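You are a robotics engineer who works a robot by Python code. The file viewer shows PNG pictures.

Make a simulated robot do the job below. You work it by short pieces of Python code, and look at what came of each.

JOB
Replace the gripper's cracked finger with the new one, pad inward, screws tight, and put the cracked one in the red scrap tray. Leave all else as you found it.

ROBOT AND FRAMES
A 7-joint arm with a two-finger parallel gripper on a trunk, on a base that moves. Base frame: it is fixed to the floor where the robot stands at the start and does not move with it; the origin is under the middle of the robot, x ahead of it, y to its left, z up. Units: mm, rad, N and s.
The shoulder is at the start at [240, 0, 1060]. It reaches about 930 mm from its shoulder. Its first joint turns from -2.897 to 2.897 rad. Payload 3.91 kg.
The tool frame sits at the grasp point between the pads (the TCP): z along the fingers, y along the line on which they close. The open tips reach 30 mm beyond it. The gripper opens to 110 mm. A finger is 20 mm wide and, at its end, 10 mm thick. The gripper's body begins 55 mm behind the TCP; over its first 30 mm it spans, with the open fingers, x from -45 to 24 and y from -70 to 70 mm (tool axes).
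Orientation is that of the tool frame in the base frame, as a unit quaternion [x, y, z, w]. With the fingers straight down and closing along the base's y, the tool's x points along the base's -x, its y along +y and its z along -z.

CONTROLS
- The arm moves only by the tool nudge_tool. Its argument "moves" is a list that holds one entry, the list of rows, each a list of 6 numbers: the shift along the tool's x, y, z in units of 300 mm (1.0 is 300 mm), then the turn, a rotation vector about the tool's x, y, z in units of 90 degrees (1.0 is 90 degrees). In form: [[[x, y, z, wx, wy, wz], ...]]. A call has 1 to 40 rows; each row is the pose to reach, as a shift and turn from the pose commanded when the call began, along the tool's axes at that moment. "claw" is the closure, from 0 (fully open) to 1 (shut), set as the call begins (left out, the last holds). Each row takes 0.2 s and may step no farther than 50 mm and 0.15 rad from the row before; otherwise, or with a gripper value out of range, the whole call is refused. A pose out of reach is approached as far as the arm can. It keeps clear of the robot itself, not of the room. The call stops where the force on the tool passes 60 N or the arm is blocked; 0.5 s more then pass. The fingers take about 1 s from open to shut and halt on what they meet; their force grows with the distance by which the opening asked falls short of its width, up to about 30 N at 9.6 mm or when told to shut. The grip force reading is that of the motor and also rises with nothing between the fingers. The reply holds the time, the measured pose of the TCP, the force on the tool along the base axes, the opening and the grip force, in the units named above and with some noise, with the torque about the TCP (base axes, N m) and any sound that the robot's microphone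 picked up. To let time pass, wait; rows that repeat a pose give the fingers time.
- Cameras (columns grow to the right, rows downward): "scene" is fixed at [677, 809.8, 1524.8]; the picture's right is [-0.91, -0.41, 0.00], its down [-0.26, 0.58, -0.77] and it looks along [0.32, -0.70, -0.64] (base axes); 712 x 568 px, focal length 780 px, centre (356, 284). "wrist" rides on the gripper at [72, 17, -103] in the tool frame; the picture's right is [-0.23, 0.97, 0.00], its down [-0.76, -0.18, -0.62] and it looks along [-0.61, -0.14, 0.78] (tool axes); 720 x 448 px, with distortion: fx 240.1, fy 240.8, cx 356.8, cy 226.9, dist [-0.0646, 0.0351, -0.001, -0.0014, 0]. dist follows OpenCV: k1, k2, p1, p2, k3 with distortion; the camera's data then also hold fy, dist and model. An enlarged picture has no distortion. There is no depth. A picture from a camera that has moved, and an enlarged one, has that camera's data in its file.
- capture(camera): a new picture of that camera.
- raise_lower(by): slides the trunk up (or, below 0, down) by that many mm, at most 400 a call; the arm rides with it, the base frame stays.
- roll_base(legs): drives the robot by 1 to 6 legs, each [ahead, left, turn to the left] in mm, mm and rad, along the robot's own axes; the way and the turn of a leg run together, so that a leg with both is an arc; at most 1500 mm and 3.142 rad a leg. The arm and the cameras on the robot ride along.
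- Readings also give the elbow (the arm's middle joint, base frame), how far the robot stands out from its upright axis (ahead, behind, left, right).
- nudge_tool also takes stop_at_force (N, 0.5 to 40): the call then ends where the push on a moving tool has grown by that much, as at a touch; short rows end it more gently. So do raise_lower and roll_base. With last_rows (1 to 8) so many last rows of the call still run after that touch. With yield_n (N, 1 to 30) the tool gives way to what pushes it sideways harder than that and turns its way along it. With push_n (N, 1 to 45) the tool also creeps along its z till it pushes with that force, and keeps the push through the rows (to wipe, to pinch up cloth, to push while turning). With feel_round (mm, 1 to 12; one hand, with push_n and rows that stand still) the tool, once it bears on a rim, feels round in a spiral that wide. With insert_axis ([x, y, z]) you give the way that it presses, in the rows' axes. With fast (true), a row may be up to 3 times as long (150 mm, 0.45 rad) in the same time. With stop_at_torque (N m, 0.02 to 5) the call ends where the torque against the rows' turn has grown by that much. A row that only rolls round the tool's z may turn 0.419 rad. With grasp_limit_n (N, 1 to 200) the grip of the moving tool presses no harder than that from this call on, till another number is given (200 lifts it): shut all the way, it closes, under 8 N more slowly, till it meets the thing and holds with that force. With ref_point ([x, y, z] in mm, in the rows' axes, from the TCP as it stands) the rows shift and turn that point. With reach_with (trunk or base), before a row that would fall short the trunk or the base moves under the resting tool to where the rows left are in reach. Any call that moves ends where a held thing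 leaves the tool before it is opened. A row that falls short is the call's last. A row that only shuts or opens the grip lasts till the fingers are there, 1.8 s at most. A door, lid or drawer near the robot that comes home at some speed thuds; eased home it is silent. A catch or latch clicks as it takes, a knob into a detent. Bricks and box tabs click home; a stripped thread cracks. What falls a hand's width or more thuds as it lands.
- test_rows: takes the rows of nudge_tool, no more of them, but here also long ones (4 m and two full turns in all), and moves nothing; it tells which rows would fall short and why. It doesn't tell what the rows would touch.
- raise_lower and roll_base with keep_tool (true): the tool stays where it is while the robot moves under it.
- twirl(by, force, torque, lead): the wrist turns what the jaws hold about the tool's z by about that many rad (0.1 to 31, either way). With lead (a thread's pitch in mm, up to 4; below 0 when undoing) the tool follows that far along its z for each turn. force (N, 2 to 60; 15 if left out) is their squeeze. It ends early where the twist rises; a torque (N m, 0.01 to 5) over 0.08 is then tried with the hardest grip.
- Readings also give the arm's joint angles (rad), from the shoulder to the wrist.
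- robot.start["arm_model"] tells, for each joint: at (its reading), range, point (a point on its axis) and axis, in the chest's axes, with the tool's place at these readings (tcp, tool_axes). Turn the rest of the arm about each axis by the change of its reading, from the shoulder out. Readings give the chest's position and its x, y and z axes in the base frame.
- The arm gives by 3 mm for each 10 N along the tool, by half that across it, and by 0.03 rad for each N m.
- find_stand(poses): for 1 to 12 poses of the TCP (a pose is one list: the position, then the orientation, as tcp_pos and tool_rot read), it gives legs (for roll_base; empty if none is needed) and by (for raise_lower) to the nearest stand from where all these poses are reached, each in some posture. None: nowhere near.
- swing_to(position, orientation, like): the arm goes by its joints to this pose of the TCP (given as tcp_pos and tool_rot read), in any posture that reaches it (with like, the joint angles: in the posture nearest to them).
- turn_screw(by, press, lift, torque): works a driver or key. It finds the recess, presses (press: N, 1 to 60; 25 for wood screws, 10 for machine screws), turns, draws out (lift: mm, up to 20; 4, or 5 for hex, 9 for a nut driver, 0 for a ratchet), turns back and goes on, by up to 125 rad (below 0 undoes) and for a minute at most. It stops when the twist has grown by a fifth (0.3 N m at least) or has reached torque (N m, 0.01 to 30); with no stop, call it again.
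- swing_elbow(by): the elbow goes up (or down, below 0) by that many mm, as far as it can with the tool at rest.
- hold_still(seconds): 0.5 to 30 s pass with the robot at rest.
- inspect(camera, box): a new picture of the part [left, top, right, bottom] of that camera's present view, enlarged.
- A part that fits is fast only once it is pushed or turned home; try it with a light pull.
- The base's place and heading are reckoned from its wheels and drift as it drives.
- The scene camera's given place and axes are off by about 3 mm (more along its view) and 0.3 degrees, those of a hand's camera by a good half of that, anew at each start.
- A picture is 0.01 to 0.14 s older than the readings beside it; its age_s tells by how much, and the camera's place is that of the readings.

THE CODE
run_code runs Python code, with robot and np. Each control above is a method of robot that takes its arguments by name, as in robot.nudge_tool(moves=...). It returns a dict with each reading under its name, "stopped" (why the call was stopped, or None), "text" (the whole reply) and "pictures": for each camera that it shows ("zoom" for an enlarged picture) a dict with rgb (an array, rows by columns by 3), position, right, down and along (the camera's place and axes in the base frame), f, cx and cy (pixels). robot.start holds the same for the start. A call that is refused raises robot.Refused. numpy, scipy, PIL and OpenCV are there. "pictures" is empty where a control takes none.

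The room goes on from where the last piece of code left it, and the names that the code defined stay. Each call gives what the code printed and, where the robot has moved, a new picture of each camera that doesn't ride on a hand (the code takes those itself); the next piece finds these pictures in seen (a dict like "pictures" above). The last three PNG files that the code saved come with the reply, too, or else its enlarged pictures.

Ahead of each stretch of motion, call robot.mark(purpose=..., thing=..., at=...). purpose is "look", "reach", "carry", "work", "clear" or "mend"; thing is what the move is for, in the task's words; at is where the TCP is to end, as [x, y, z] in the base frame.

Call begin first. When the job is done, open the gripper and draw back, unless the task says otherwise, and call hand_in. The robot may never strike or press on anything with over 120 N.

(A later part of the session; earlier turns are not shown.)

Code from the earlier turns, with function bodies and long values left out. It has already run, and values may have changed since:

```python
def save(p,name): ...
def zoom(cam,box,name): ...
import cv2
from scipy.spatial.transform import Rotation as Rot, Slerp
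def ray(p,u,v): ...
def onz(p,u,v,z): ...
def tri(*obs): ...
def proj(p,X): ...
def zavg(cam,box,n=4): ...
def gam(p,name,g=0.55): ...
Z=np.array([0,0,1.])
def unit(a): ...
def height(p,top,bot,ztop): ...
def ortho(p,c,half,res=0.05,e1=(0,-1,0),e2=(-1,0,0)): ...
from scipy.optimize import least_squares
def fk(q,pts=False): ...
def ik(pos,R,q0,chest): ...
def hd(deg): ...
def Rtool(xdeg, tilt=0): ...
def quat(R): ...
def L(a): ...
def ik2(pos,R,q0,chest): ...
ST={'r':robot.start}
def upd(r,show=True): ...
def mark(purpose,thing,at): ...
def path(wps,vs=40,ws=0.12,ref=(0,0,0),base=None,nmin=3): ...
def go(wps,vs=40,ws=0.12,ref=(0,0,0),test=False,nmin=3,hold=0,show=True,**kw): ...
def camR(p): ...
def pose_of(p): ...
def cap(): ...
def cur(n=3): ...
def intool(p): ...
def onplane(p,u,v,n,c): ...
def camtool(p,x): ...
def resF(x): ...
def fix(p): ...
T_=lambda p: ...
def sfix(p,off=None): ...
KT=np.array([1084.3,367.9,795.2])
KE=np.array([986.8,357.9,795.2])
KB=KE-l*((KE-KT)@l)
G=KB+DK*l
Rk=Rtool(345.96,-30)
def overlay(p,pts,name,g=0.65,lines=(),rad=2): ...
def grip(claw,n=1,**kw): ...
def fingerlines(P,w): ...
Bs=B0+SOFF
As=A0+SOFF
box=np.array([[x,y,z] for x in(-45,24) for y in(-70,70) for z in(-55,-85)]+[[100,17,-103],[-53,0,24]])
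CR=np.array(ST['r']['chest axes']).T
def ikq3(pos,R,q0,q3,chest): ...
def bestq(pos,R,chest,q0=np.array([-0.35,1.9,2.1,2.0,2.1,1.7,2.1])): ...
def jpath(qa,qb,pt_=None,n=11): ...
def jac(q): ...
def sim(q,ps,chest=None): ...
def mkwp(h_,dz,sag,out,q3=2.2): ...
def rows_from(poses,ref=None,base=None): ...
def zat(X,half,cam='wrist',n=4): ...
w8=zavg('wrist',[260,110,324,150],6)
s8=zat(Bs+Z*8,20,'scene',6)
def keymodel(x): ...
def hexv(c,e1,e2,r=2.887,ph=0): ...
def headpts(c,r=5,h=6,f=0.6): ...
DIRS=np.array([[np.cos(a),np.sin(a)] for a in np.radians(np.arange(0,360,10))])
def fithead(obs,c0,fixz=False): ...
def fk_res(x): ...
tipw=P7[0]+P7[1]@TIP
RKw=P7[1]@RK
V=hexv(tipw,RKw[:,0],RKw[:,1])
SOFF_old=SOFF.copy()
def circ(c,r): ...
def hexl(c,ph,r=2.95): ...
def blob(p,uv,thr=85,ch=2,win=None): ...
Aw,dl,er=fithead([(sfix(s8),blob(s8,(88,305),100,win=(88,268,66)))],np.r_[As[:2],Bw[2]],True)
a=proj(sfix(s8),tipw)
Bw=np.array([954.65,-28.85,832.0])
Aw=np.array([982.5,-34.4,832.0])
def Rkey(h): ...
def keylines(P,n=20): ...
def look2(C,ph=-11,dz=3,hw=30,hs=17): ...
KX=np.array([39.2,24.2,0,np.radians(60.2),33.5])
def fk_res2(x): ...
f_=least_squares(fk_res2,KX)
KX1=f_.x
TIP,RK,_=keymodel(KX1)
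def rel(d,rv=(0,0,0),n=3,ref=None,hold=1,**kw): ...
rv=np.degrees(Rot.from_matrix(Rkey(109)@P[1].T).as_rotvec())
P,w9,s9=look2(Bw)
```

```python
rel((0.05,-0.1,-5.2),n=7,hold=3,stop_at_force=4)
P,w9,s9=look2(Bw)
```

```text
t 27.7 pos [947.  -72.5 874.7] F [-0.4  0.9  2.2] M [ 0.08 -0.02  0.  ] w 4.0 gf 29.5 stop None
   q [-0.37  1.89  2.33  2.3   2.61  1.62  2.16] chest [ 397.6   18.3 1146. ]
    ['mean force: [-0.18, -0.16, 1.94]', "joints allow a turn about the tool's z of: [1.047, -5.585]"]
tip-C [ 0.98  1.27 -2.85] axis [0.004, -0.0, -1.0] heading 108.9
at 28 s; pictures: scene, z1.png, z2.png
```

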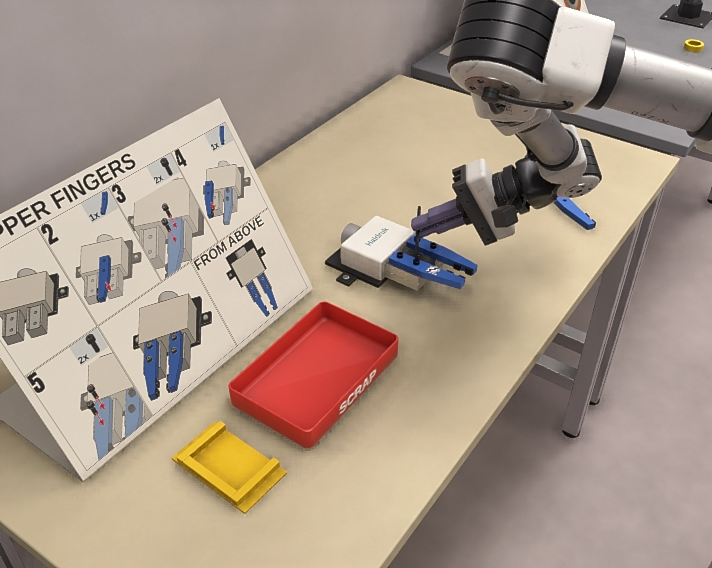

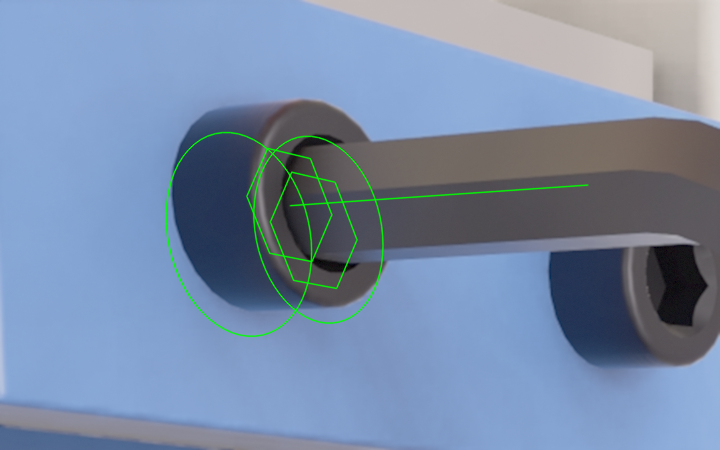

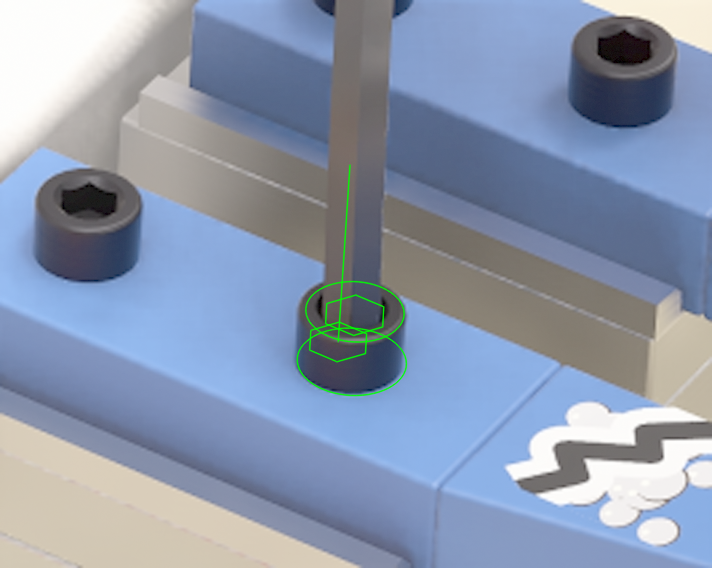

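```python
import re
def meanF(r):
    return np.array(r['mean force']) if 'mean force' in r else np.array(r['force'])
def twist(r):
    p0,R0=cur(1); F=meanF(r); M=np.array(r['moment'])+np.cross(-R0@TIP/1000,F)
    Mg=R0.T@(np.array(r['moment'])+np.cross(-R0@np.array([0,0,25.])/1000,F))
    print('   moment at tip',M,' at grip (tool axes)',Mg); return M
Bin=P[0]+P[1]@TIP
r=rel((0,0,-0.1),(0,0,9),n=6,hold=3,stop_at_torque=0.7); twist(r)
P,w9,s9=look2(Bw+(0.8,1.2,0.5),hw=55,hs=30,dz=12)
```

```text
t 29.6 pos [952.9 -73.7 875.1] F [0.5 3.4 3.8] M [ 0.32 -0.04 -0.04] w 4.0 gf 30.8 stop None
   q [-0.34  1.85  2.28  2.22  2.46  1.69  2.14] chest [ 397.5   18.5 1146. ]
    ['mean force: [0.56, 3.01, 3.39]', "joints allow a turn about the tool's z of: [1.047, -5.585]"]
   moment at tip [ 0.03 -0.01 -0.02]  at grip (tool axes) [-0.09  0.04  0.25]
tip-C [-1.07 -0.96 -3.27] axis [0.001, -0.001, -1.0] heading 117.7
at 30 s; pictures: scene, z1.png, z2.png
```

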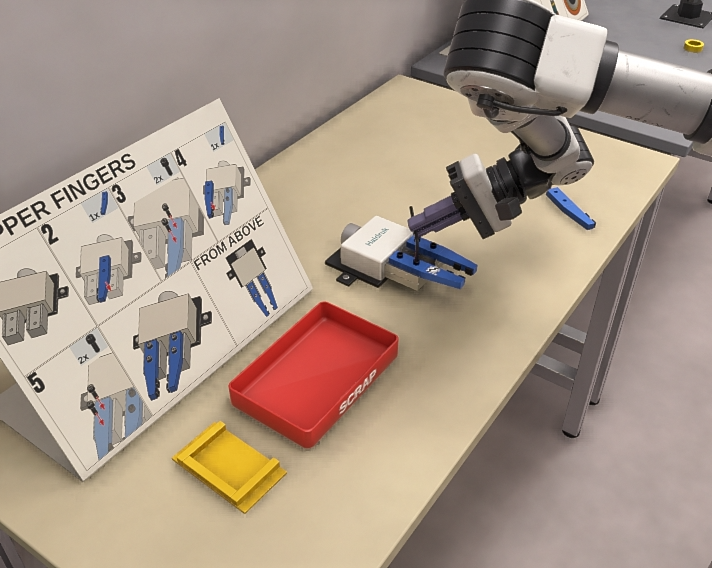

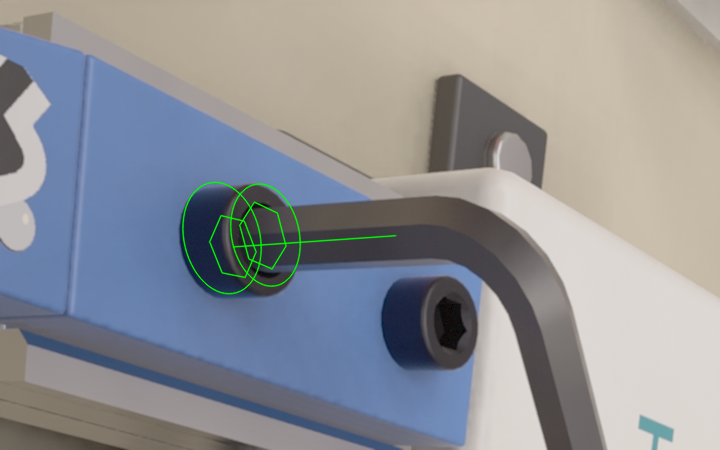

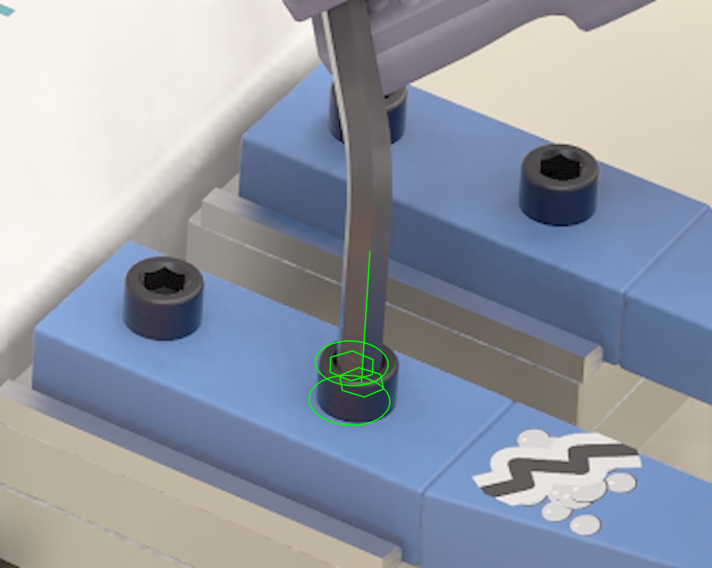

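```python
r=rel((0.1,0.35,0.1),(0,0,11),n=7,hold=3,stop_at_torque=0.7); twist(r)
P,w9,s9=look2(Bw,hw=55,hs=30,dz=12)
```

```text
t 31.7 pos [962.3 -73.  874.3] F [-1.   0.5  3.7] M [0.17 0.05 0.05] w 4.0 gf 30.2 stop None
   q [-0.31  1.79  2.22  2.11  2.32  1.78  2.11] chest [ 397.1   18.6 1145.1]
    ['mean force: [-1.36, 0.87, 3.85]', "joints allow a turn about the tool's z of: [1.047, -5.411]"]
   moment at tip [-0.04 -0.04 -0.  ]  at grip (tool axes) [0.01 0.09 0.12]
tip-C [ 0.52  0.91 -3.44] axis [0.003, -0.0, -1.0] heading 128.7
at 32 s; pictures: scene, z1.png, z2.png
```

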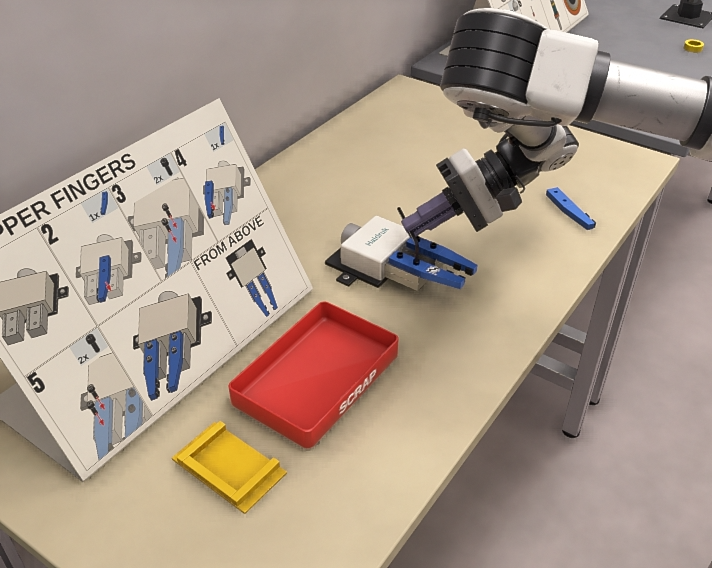

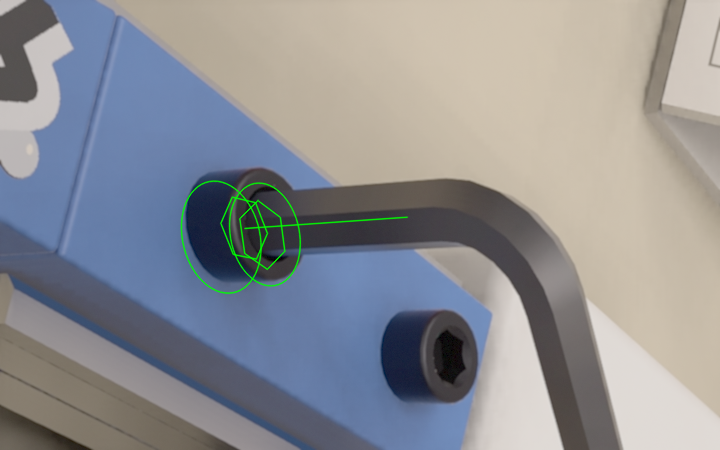

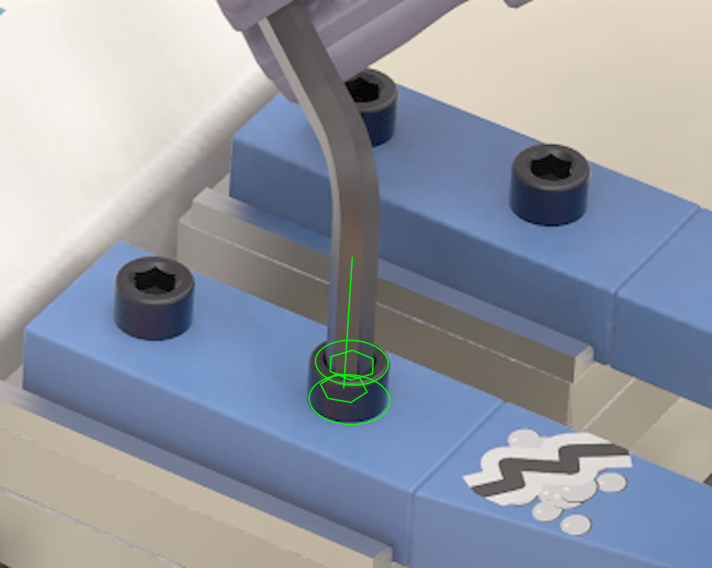

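```python
w10=zavg('wrist',[283,118,321,142],10); gam(w10,'z1.png',0.4)
s10=zat(Bw,7,'scene',10); gam(s10,'z2.png',0.4)
```

```text
at 32 s; pictures: z1.png, z2.png
```

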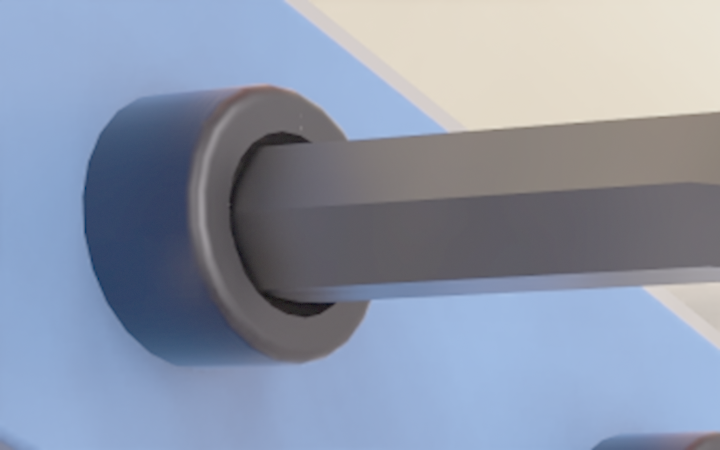

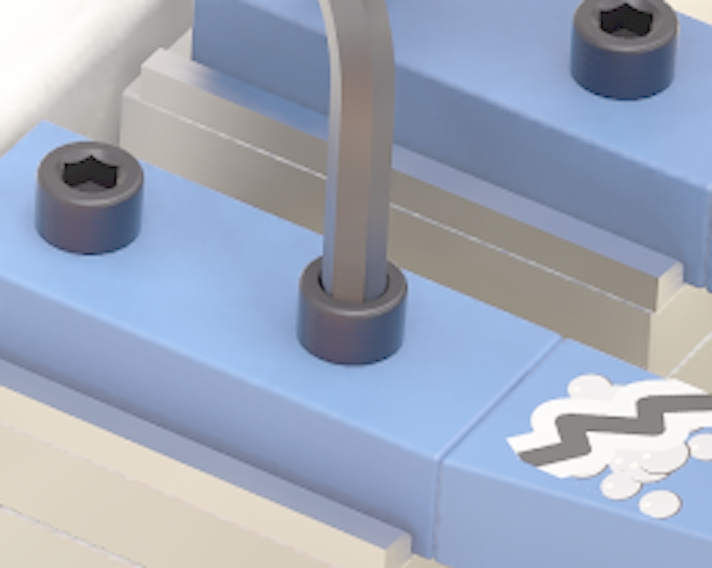

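```python
r=rel((-0.1,0.1,0.25),(0,0,30),n=12,hold=2,stop_at_torque=0.45); twist(r)
P,w9,s9=look2(Bw,hw=55,hs=30,dz=12)
```

```text
t 34.8 pos [983.6 -63.1 875.4] F [-3.6  2.4  2.6] M [0.14 0.21 0.05] w 4.0 gf 30.2 stop None
   q [-0.19  1.76  2.2   1.75  1.9   1.89  1.97] chest [ 397.2   18.7 1144.8]
    ['mean force: [-3.56, 2.26, 1.44]', "joints allow a turn about the tool's z of: [1.047, -4.887]"]
   moment at tip [-0.01  0.01 -0.01]  at grip (tool axes) [-0.01  0.06  0.19]
tip-C [ 0.1   0.51 -2.86] axis [-0.006, 0.005, -1.0] heading 158.9
at 35 s; pictures: scene, z1.png, z2.png
```

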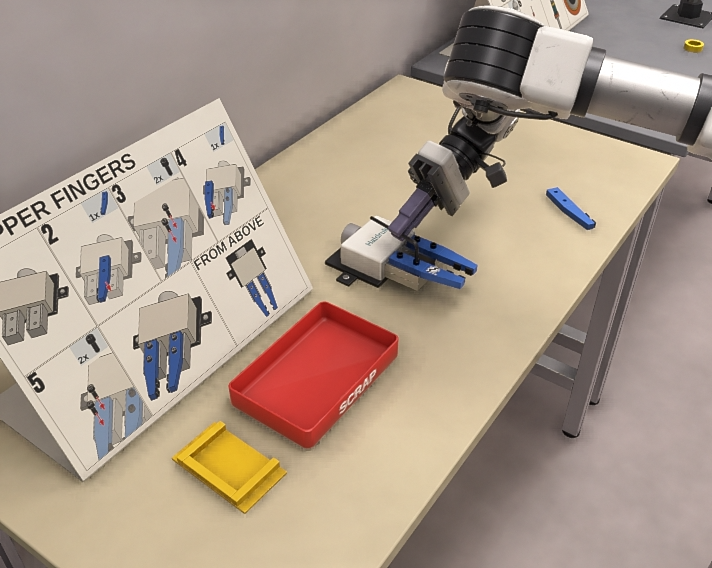

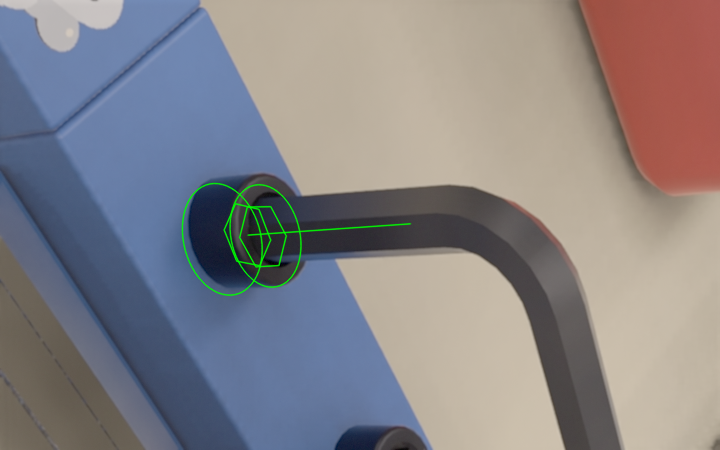

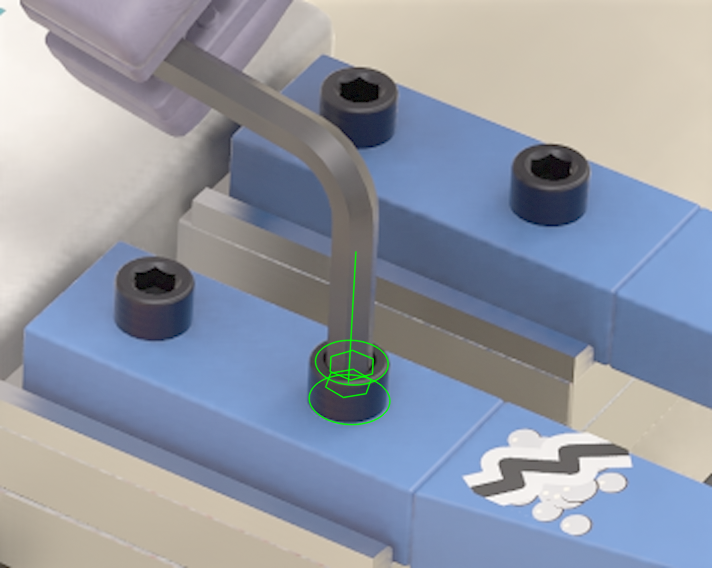

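```python
p0,R0=cur(1); t=p0+R0@TIP
tA=t+np.array([27.8,-5.5-0.45,5.9-0.25]); RA=Rot.from_rotvec(Z*np.radians(-50)).as_matrix()@R0
mark('carry','hex key to the inner screw',tA-RA@TIP)
go([(t+np.array([-0.5,0.3,5]),R0),(t+np.array([1,0,10]),Rot.from_rotvec(Z*np.radians(-3)).as_matrix()@R0),(tA+Z*4,RA),(tA,RA)],vs=9,ws=0.12,ref=TIP,hold=1)
P,w9,s9=look2(Aw)
s11=zat(Bw,10,'scene',6); w11=zat(Bw,25,'wrist',6)
gam({'rgb':np.hstack([ortho(sfix(s11),Bw-0.4*Z,7,0.035),ortho(fix(w11),Bw-0.4*Z,7,0.035)])},'z3.png',0.4)
```

```text
t 37.3 pos [974.9 -79.6 881.1] F [ 0.   0.1 -0.5] M [ 0.   -0.01 -0.01] w 4.0 gf 30.2 stop None
   q [-0.39  1.88  2.29  2.23  2.6   1.57  2.24] chest [ 397.5   18.6 1144.9]
    ["joints allow a turn about the tool's z of: [1.047, -5.585]"]
tip-C [-0.04 -0.76  1.58] axis [0.008, -0.001, -1.0] heading 108.9
at 37 s; pictures: scene, z1.png, z2.png, z3.png
```

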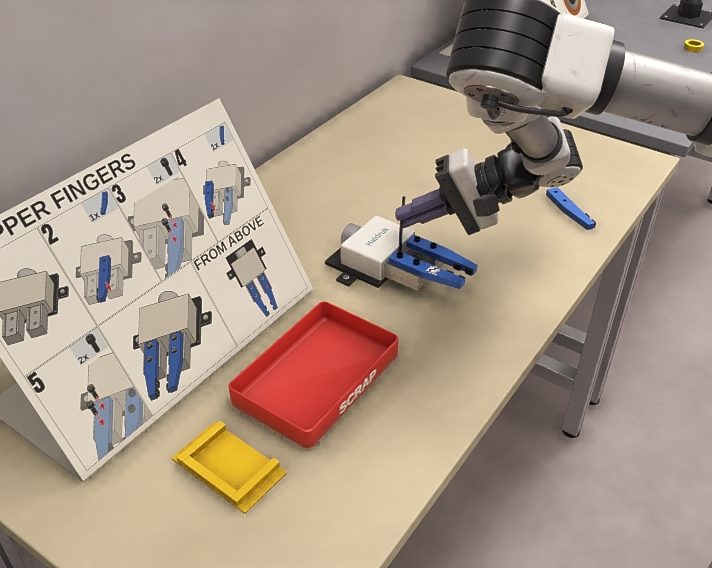

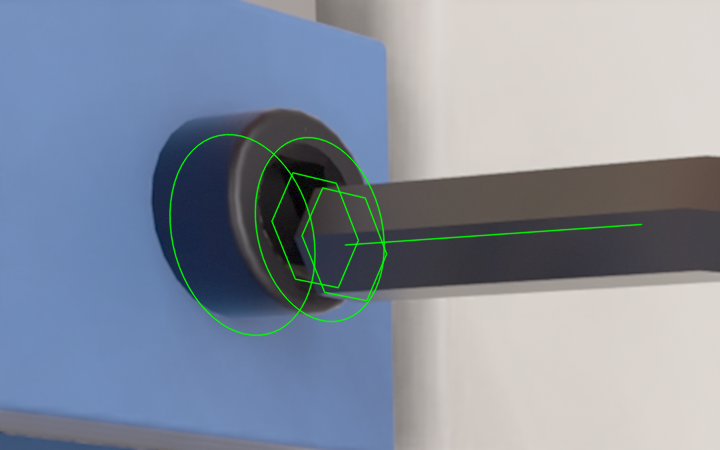

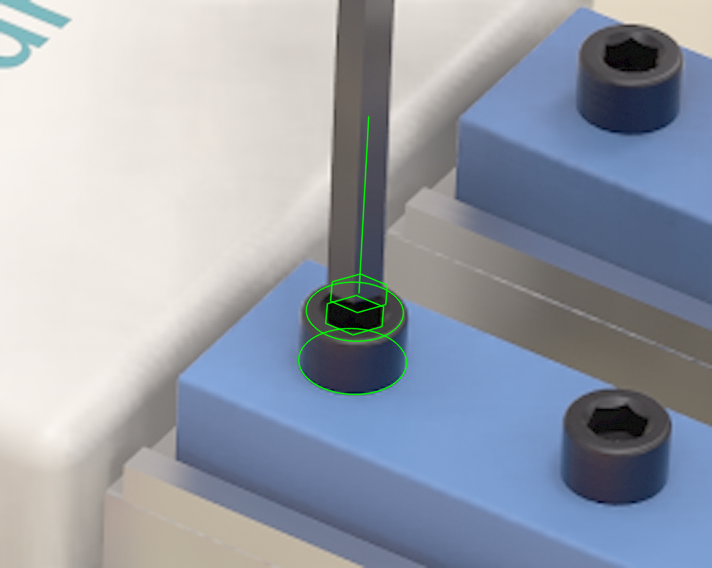

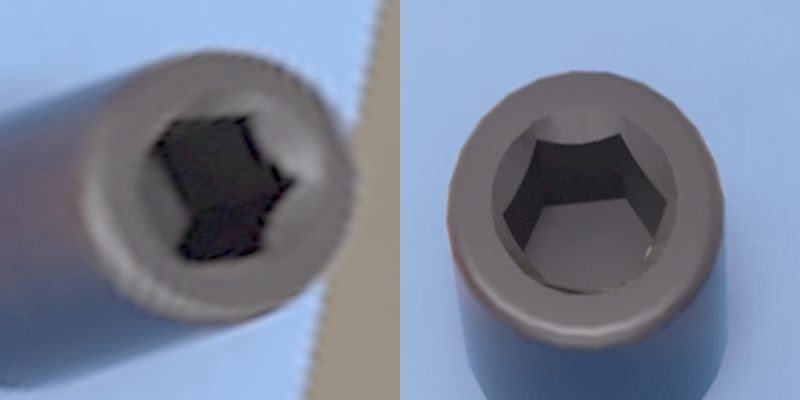

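```python
mark('work','inner screw of the cracked finger',Aw-Rkey(109)@TIP)
rel((-0.8,1.8,-0.8),(0,0.3,0))
P,w9,s9=look2(Aw)
```

```text
t 38.2 pos [973.9 -76.1 879.3] F [-0.7  0.1  0.1] M [-0.01  0.01  0.02] w 4.0 gf 30.0 stop None
   q [-0.4   1.88  2.29  2.23  2.61  1.57  2.23] chest [ 397.5   18.6 1144.8]
    ["joints allow a turn about the tool's z of: [1.047, -5.585]"]
tip-C [-0.73  3.1   1.09] axis [0.007, 0.002, -1.0] heading 108.9
at 38 s; pictures: scene, z1.png, z2.png
```

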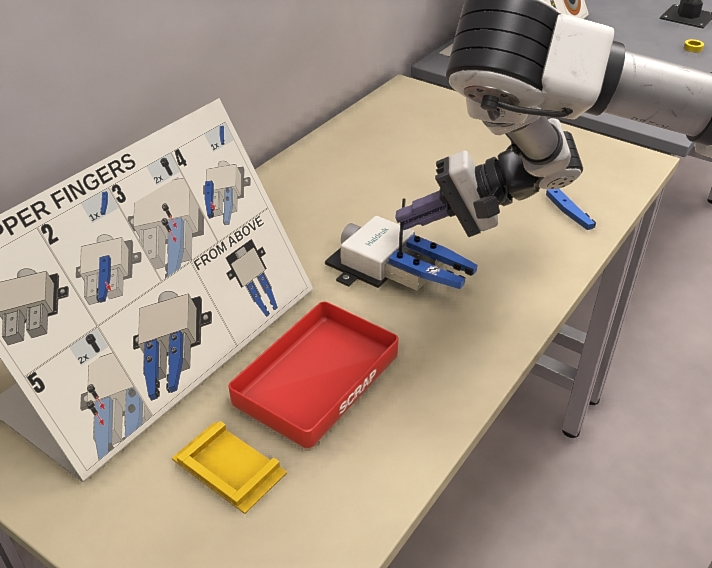

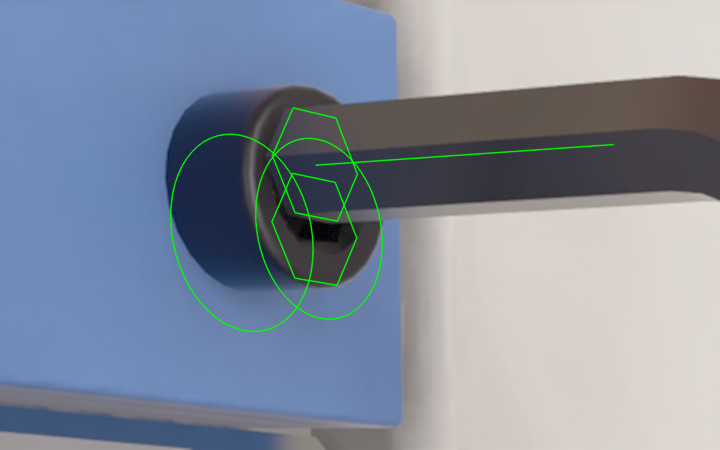

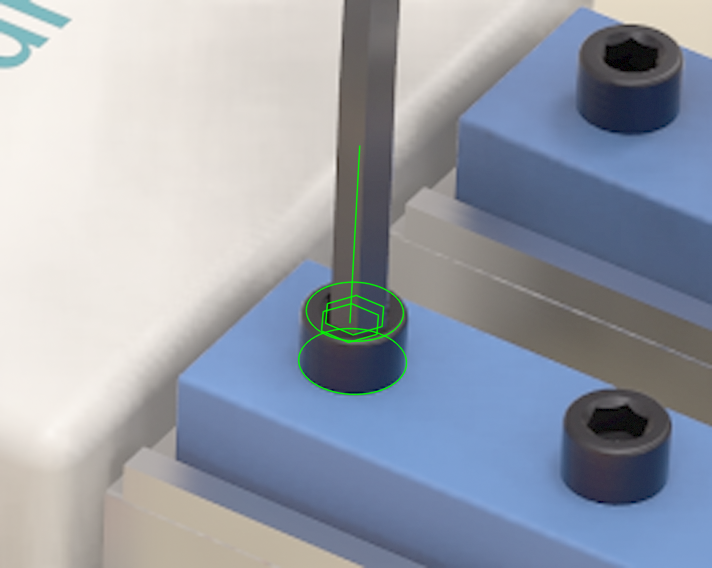

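```python
def relpath(pts,rv=(0,0,0),ref=None,hold=2,**kw):
    p0,R0=cur(1); ref=TIP if ref is None else np.array(ref,float); c=p0+R0@ref; ps=[]
    for i,d in enumerate(pts):
        R_=Rot.from_rotvec(np.radians(rv)*min(1,(i+1)/2)).as_matrix()@R0; ps.append((c+np.array(d)-R_@ref,R_))
    rows=rows_from(ps,base=(p0,R0)); rows+=[rows[-1]]*hold
    return upd(robot.nudge_tool(moves=[rows],**kw))
r=relpath([(0.3,-0.4,0),(0.45,-0.6,-0.2)]+[(0.45,-0.6,-z) for z in np.linspace(0.7,4.9,7)],stop_at_force=4); twist(r)
P,w9,s9=look2(Aw)
```

```text
t 40.7 pos [974.2 -77.4 875.6] F [ 1.2 -2.1  2.7] M [ 0.05 -0.11 -0.01] w 4.0 gf 30.2 stop None
   q [-0.39  1.87  2.3   2.23  2.62  1.57  2.23] chest [ 397.3   18.4 1144.9]
    ['mean force: [0.55, -1.92, 2.47]', "joints allow a turn about the tool's z of: [1.047, -5.585]"]
   moment at tip [ 0.03 -0.06  0.03]  at grip (tool axes) [-0.07  0.05  0.02]
tip-C [-0.2   1.31 -3.29] axis [0.007, -0.002, -1.0] heading 108.6
at 41 s; pictures: scene, z1.png, z2.png
```

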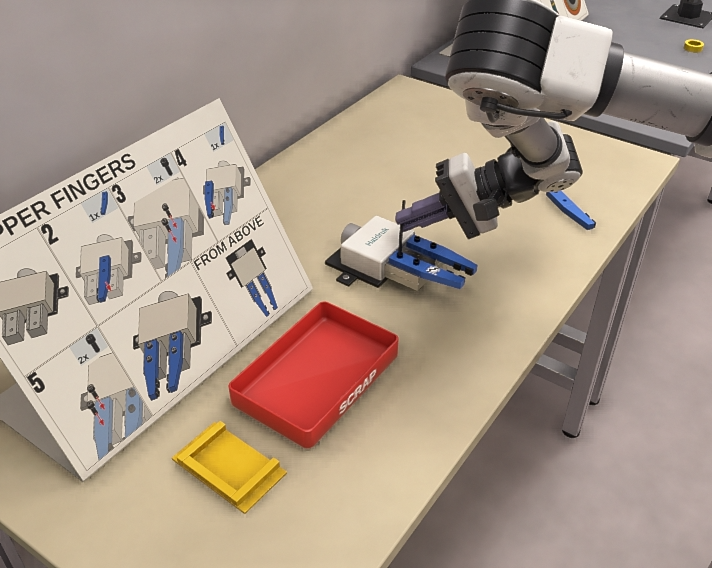

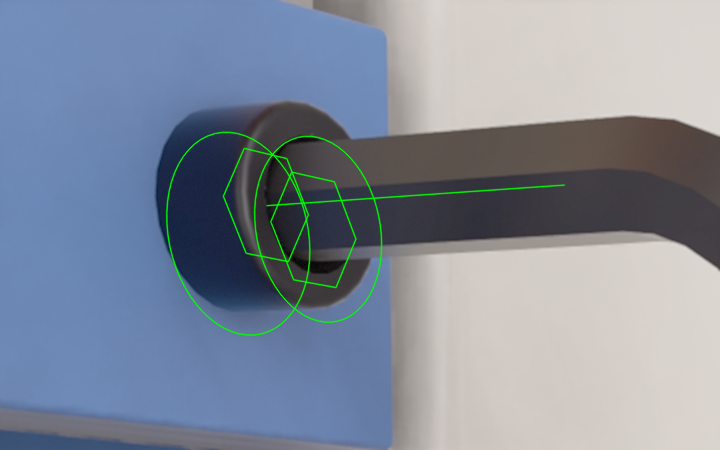

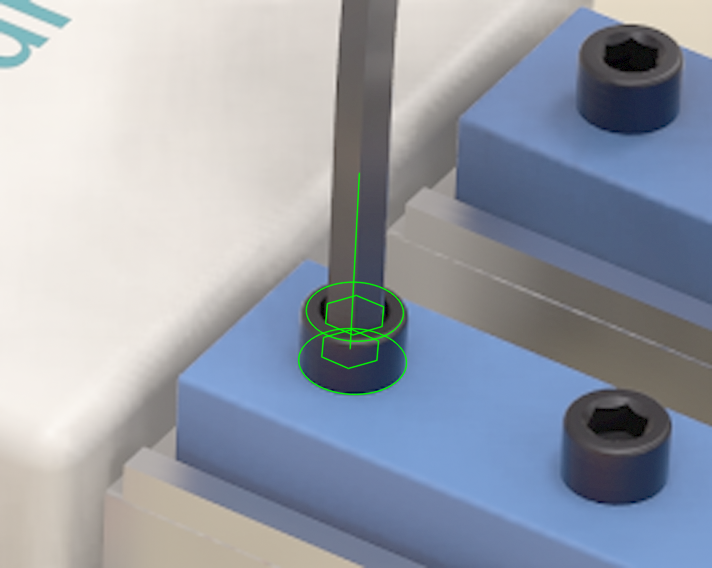

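```python
r=rel((-0.2,0.3,0.25),(0,0,50),n=20,hold=2,stop_at_torque=0.2); twist(r)
P,w9,s9=look2(Aw,hw=55,hs=30,dz=12)
```

```text
t 45.1 pos [1010.5  -67.7  874.3] F [ 0.5 -0.5  3.3] M [ 0.11  0.05 -0.05] w 4.0 gf 30.3 stop None
   q [-0.18  1.73  2.19  1.65  1.95  1.89  2.05] chest [ 397.3   18.5 1145.3]
    ['mean force: [1.68, -0.05, 2.84]', "joints allow a turn about the tool's z of: [0.873, -5.061]"]
   moment at tip [0.01 0.05 0.01]  at grip (tool axes) [-0.01  0.04  0.1 ]
tip-C [-0.54  3.18 -1.87] axis [0.001, 0.009, -1.0] heading 158.5
at 45 s; pictures: scene, z1.png, z2.png
```

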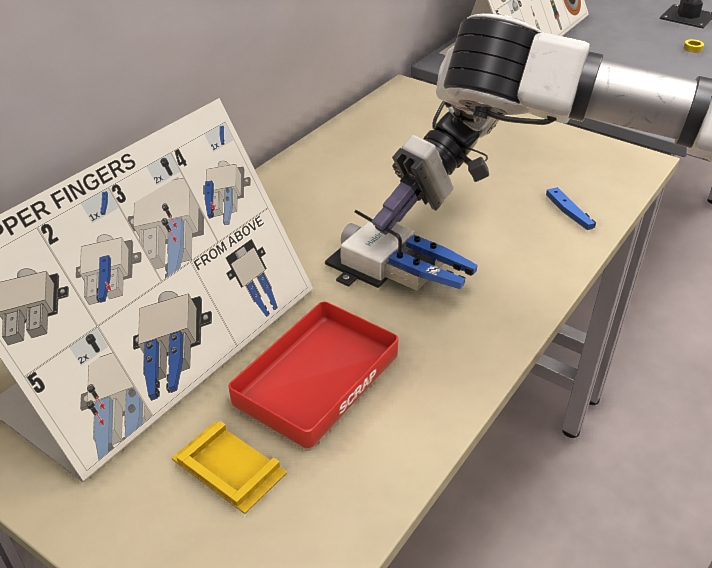

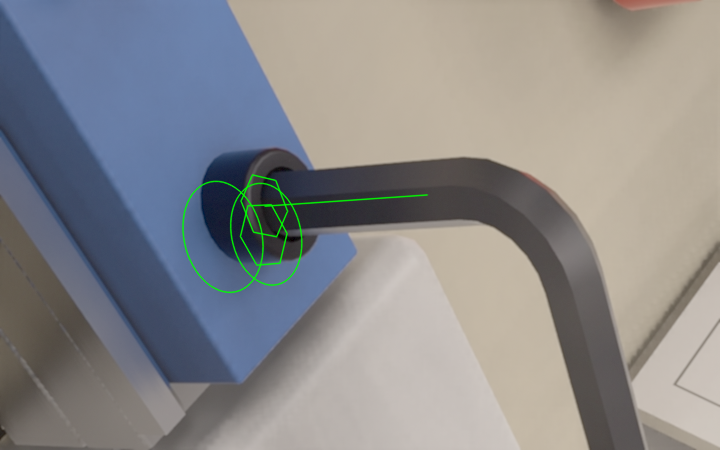

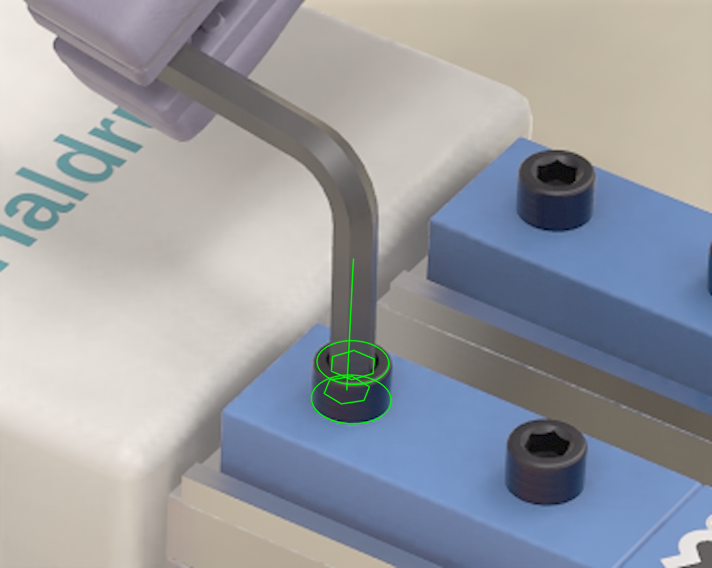

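```python
CH=np.array(ST['r']['chest position']); qa=np.array(ST['r']['joint angles'])
p0,R0=cur(1); t=p0+R0@TIP
Rp=Rk; GPk=np.array([-0.9,0,24.6]); pp_=G-Rp@GPk
qb,e=ikq3(pp_+Z*6,Rp,np.array([-1.15,1.53,1.93,1.49,2.12,1.31,-0.26]),1.95,CH); print(qb,e)
te=pp_+Z*6+Rp@TIP; t1=t+Z*16; t2=te+Z*35+np.array([-3,-8,0])
wp=[(t+Z*6,R0),(t1,R0)]
for f in (0.2,0.4,0.6,0.8):
    wp.append((t1+(t2-t1)*f+np.array([-15,0,45])*np.sin(np.pi*f)**0.7,CR@fk(qa+(qb-qa)*f)[1]))
wp+=[(t2,Rp),(te,Rp)]
ps=go(wp,vs=35,ws=0.145,ref=TIP,test=True); Q=sim(qa,ps); print(Q[-1],Q.max(0))
print([(round((p_+box@R_.T)[:,2].min()),round((p_+box@R_.T)[:,0].max())) for p_,R_ in ps]); print(np.array([p_+R_@TIP-t for p_,R_ in ps[:4]]))
if 'every row' in robot.test_rows(moves=[rows_from(ps)])['text']:
    mark('carry','hex key back to its rest',pp_); go(wp,vs=35,ws=0.145,ref=TIP)
    wk5=zavg('wrist',[250,100,470,240]); overlay(fix(wk5),[KT,KE,G],'z1.png',lines=[[KT,KB,KE]])
    sf5=zavg('scene',[180,405,290,493]); overlay(sfix(sf5,SOFF_old),[KT,KE,G],'z2.png')
    gam(zat(Aw,20,'scene'),'z3.png'); print(cur(1)[0]-pp_)
```

```text
[-1.12  1.57  1.95  1.5   2.08  1.31 -0.31] 1.243830365116882e-12
27 every row is in reach
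[-1.17  1.41  1.77  1.5   2.24  1.45 -0.21] [-0.19  1.85  2.18  1.9   2.24  1.91  2.05]
[(850, 1067), (867, 1067), (881, 1067), (893, 1066), (903, 1064), (913, 1062), (922, 1068), (931, 1072), (940, 1074), (948, 1074), (954, 1073), (957, 1070), (955, 1066), (954, 1061), (951, 1058), (944, 1060), (935, 1062), (925, 1063), (914, 1064), (902, 1064), (890, 1065), (877, 1079), (863, 1095), (846, 1108), (824, 1115), (807, 1116), (802, 1116)]
[[ 0.    0.    8.56]
 [ 0.24  2.22 22.71]
 [ 1.74 15.82 31.88]
 [ 4.18 37.06 37.89]]
t 50.8 pos [1035.5  329.9  820.4] F [ 0.1 -0.1  0.3] M [0.03 0.02 0.01] w 4.0 gf 30.3 stop None
   q [-1.15  1.49  1.86  1.5   2.16  1.39 -0.27] chest [ 397.5   18.6 1145.4]
    ["joints allow a turn about the tool's z of: [3.316, -3.142]"]
[-0.09 -2.82  5.64]
at 51 s; pictures: scene, z1.png, z2.png, z3.png
```

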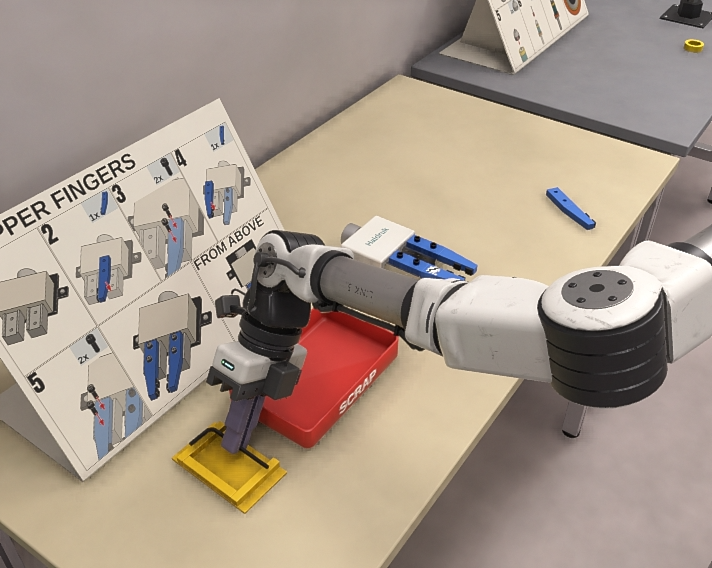

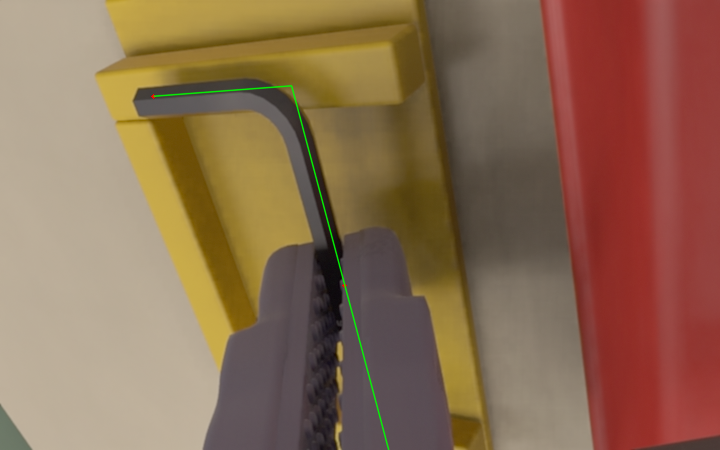

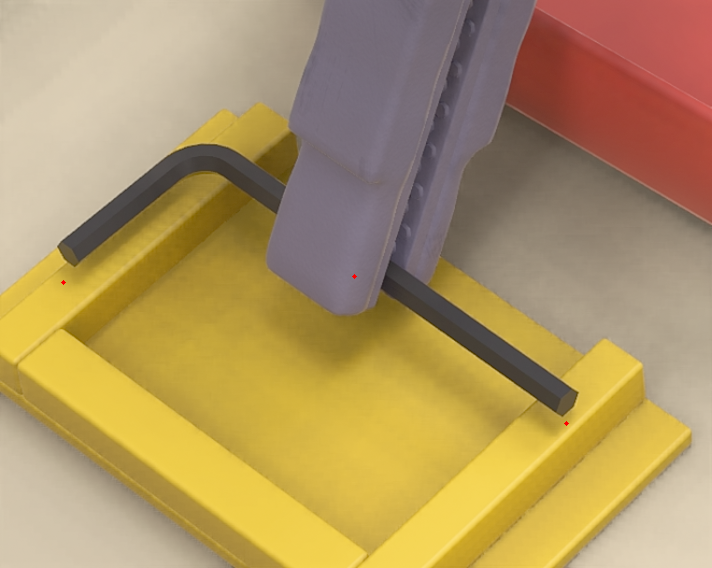

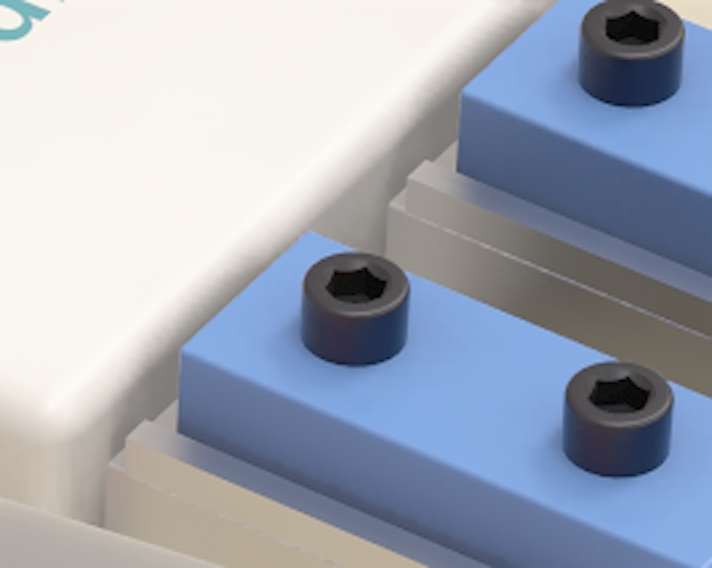

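```python
r=relpath([(0.2,1.0,-1.2),(0.3,1.5,-2.6),(0.3,1.5,-3.8),(0.3,1.5,-4.6),(0.3,1.5,-5.2),(0.3,1.5,-5.8),(0.3,1.5,-6.3)],stop_at_force=2.0)
print(cur(1)[0]-pp_)
sf5=zavg('scene',[180,405,290,493]); overlay(sfix(sf5,SOFF_old),[KT,KE,G],'z1.png')
if r['stopped'] or meanF(r)[2]>0.8:
    mark('clear','hex key',pp_-40*Rk[:,2])
    grip(1-10/110,1)
    PICK2=cur(1); wk6=zavg('wrist',[250,100,470,240]); overlay(fix(wk6),[KT,KE,G],'z2.png',lines=[[KT,KB,KE]])
    sf6=zavg('scene',[180,405,290,493]); overlay(sfix(sf6,SOFF_old),[KT,KE,G],'z3.png')
```

```text
t 52.2 pos [1034.6  332.5  818.7] F [ 0.1 -0.5  0. ] M [ 0.02 -0.01  0.01] w 4.0 gf 29.9 stop stopped in row 4: the force on the tool changed by as much as was asked; the commanded pose now lies on the row's line, as far along as the tool got
   q [-1.15  1.48  1.86  1.5   2.16  1.38 -0.27] chest [ 397.4   18.6 1145.4]
    ["joints allow a turn about the tool's z of: [3.316, -3.142]", "stopped in row 4: the force on the tool changed by as much as was asked; the commanded pose now lies on the row's line, as far along as the tool got"]
[-1.11 -1.35  2.45]
t 52.9 pos [1034.5  332.5  818.7] F [-0.1  0.1 -0.2] M [ 0.01 -0.03 -0.01] w 10.4 gf 0.1 stop None
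   q [-1.15  1.48  1.86  1.5   2.16  1.38 -0.27] chest [ 397.5   18.6 1145.4]
    ['mean force: [-0.15, -0.02, 0.32]', "joints allow a turn about the tool's z of: [3.316, -3.142]"]
at 53 s; pictures: scene, z1.png, z2.png, z3.png
```

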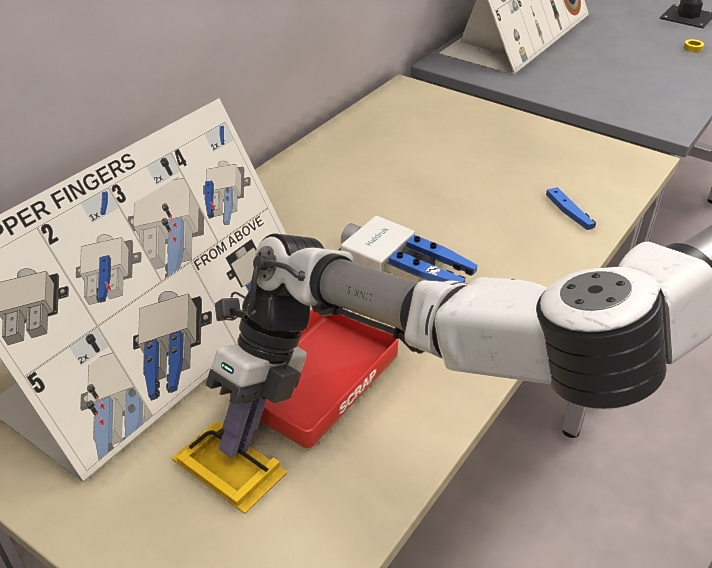

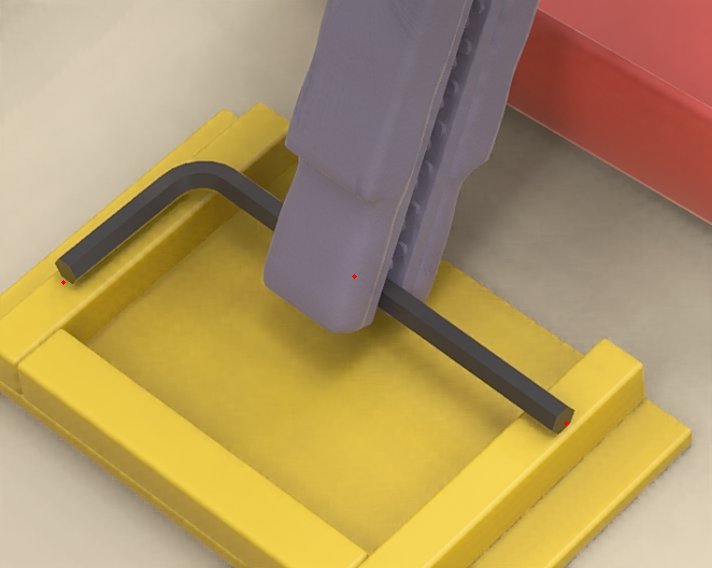

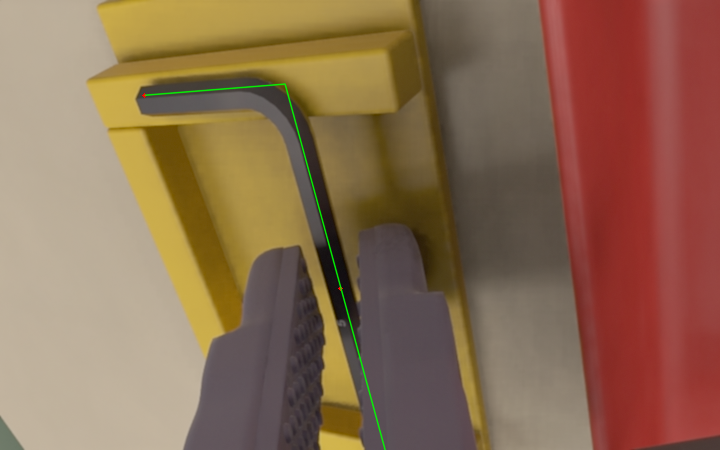

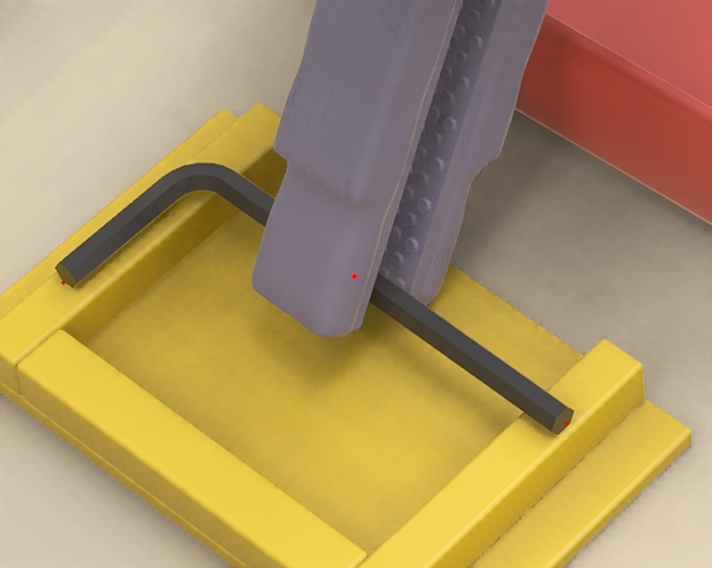

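```python
FT=np.array([0,0,30.]); Rv=Rtool(348.7,0)
p0,R0=cur(1); f0=p0+R0@FT
wp=[(f0-30*R0[:,2],R0),(np.array([985,150,885.]),Rtool(348,-12)),(Bw+Z*30+np.array([0,8,0]),Rv),(Bw+Z*10,Rv)]
mark('reach','outer screw of the cracked finger',Bw+Z*25)
go(wp,vs=42,ws=0.12,ref=FT,claw=1-20/110,hold=1)
P=cur(1); print(P[0]+P[1]@FT-Bw,np.degrees(Rot.from_matrix(P[1]@Rv.T).as_rotvec()))
save(cap(),'z3.png')
w12=zat(Bw+Z*3,45); overlay(fix(w12),[],'z1.png',0.6,lines=[circ(Bw,4.4),circ(Bw-5.7*Z,4.9)]+fingerlines(P,20))
s12=zat(Bw+Z*8,30,'scene'); overlay(sfix(s12),[],'z2.png',0.6,lines=[circ(Bw,4.4),circ(Bw-5.7*Z,4.9)]+fingerlines(P,20))
KEYREST=zavg('scene',[180,405,290,493])
```

```text
t 55.8 pos [955.4 -30.2 868.3] F [-0.4  0.5 -0.6] M [ 0.02 -0.03 -0.02] w 20.6 gf 0.1 stop None
   q [-0.89  1.38  1.63  1.94  1.77  1.59 -0.87] chest [ 399.1   18.  1145.1]
    ["joints allow a turn about the tool's z of: [3.84, -2.269]"]
[1.23 0.17 6.38] [0.04 0.05 0.23]
at 56 s; pictures: scene, z3.png, z1.png, z2.png
```

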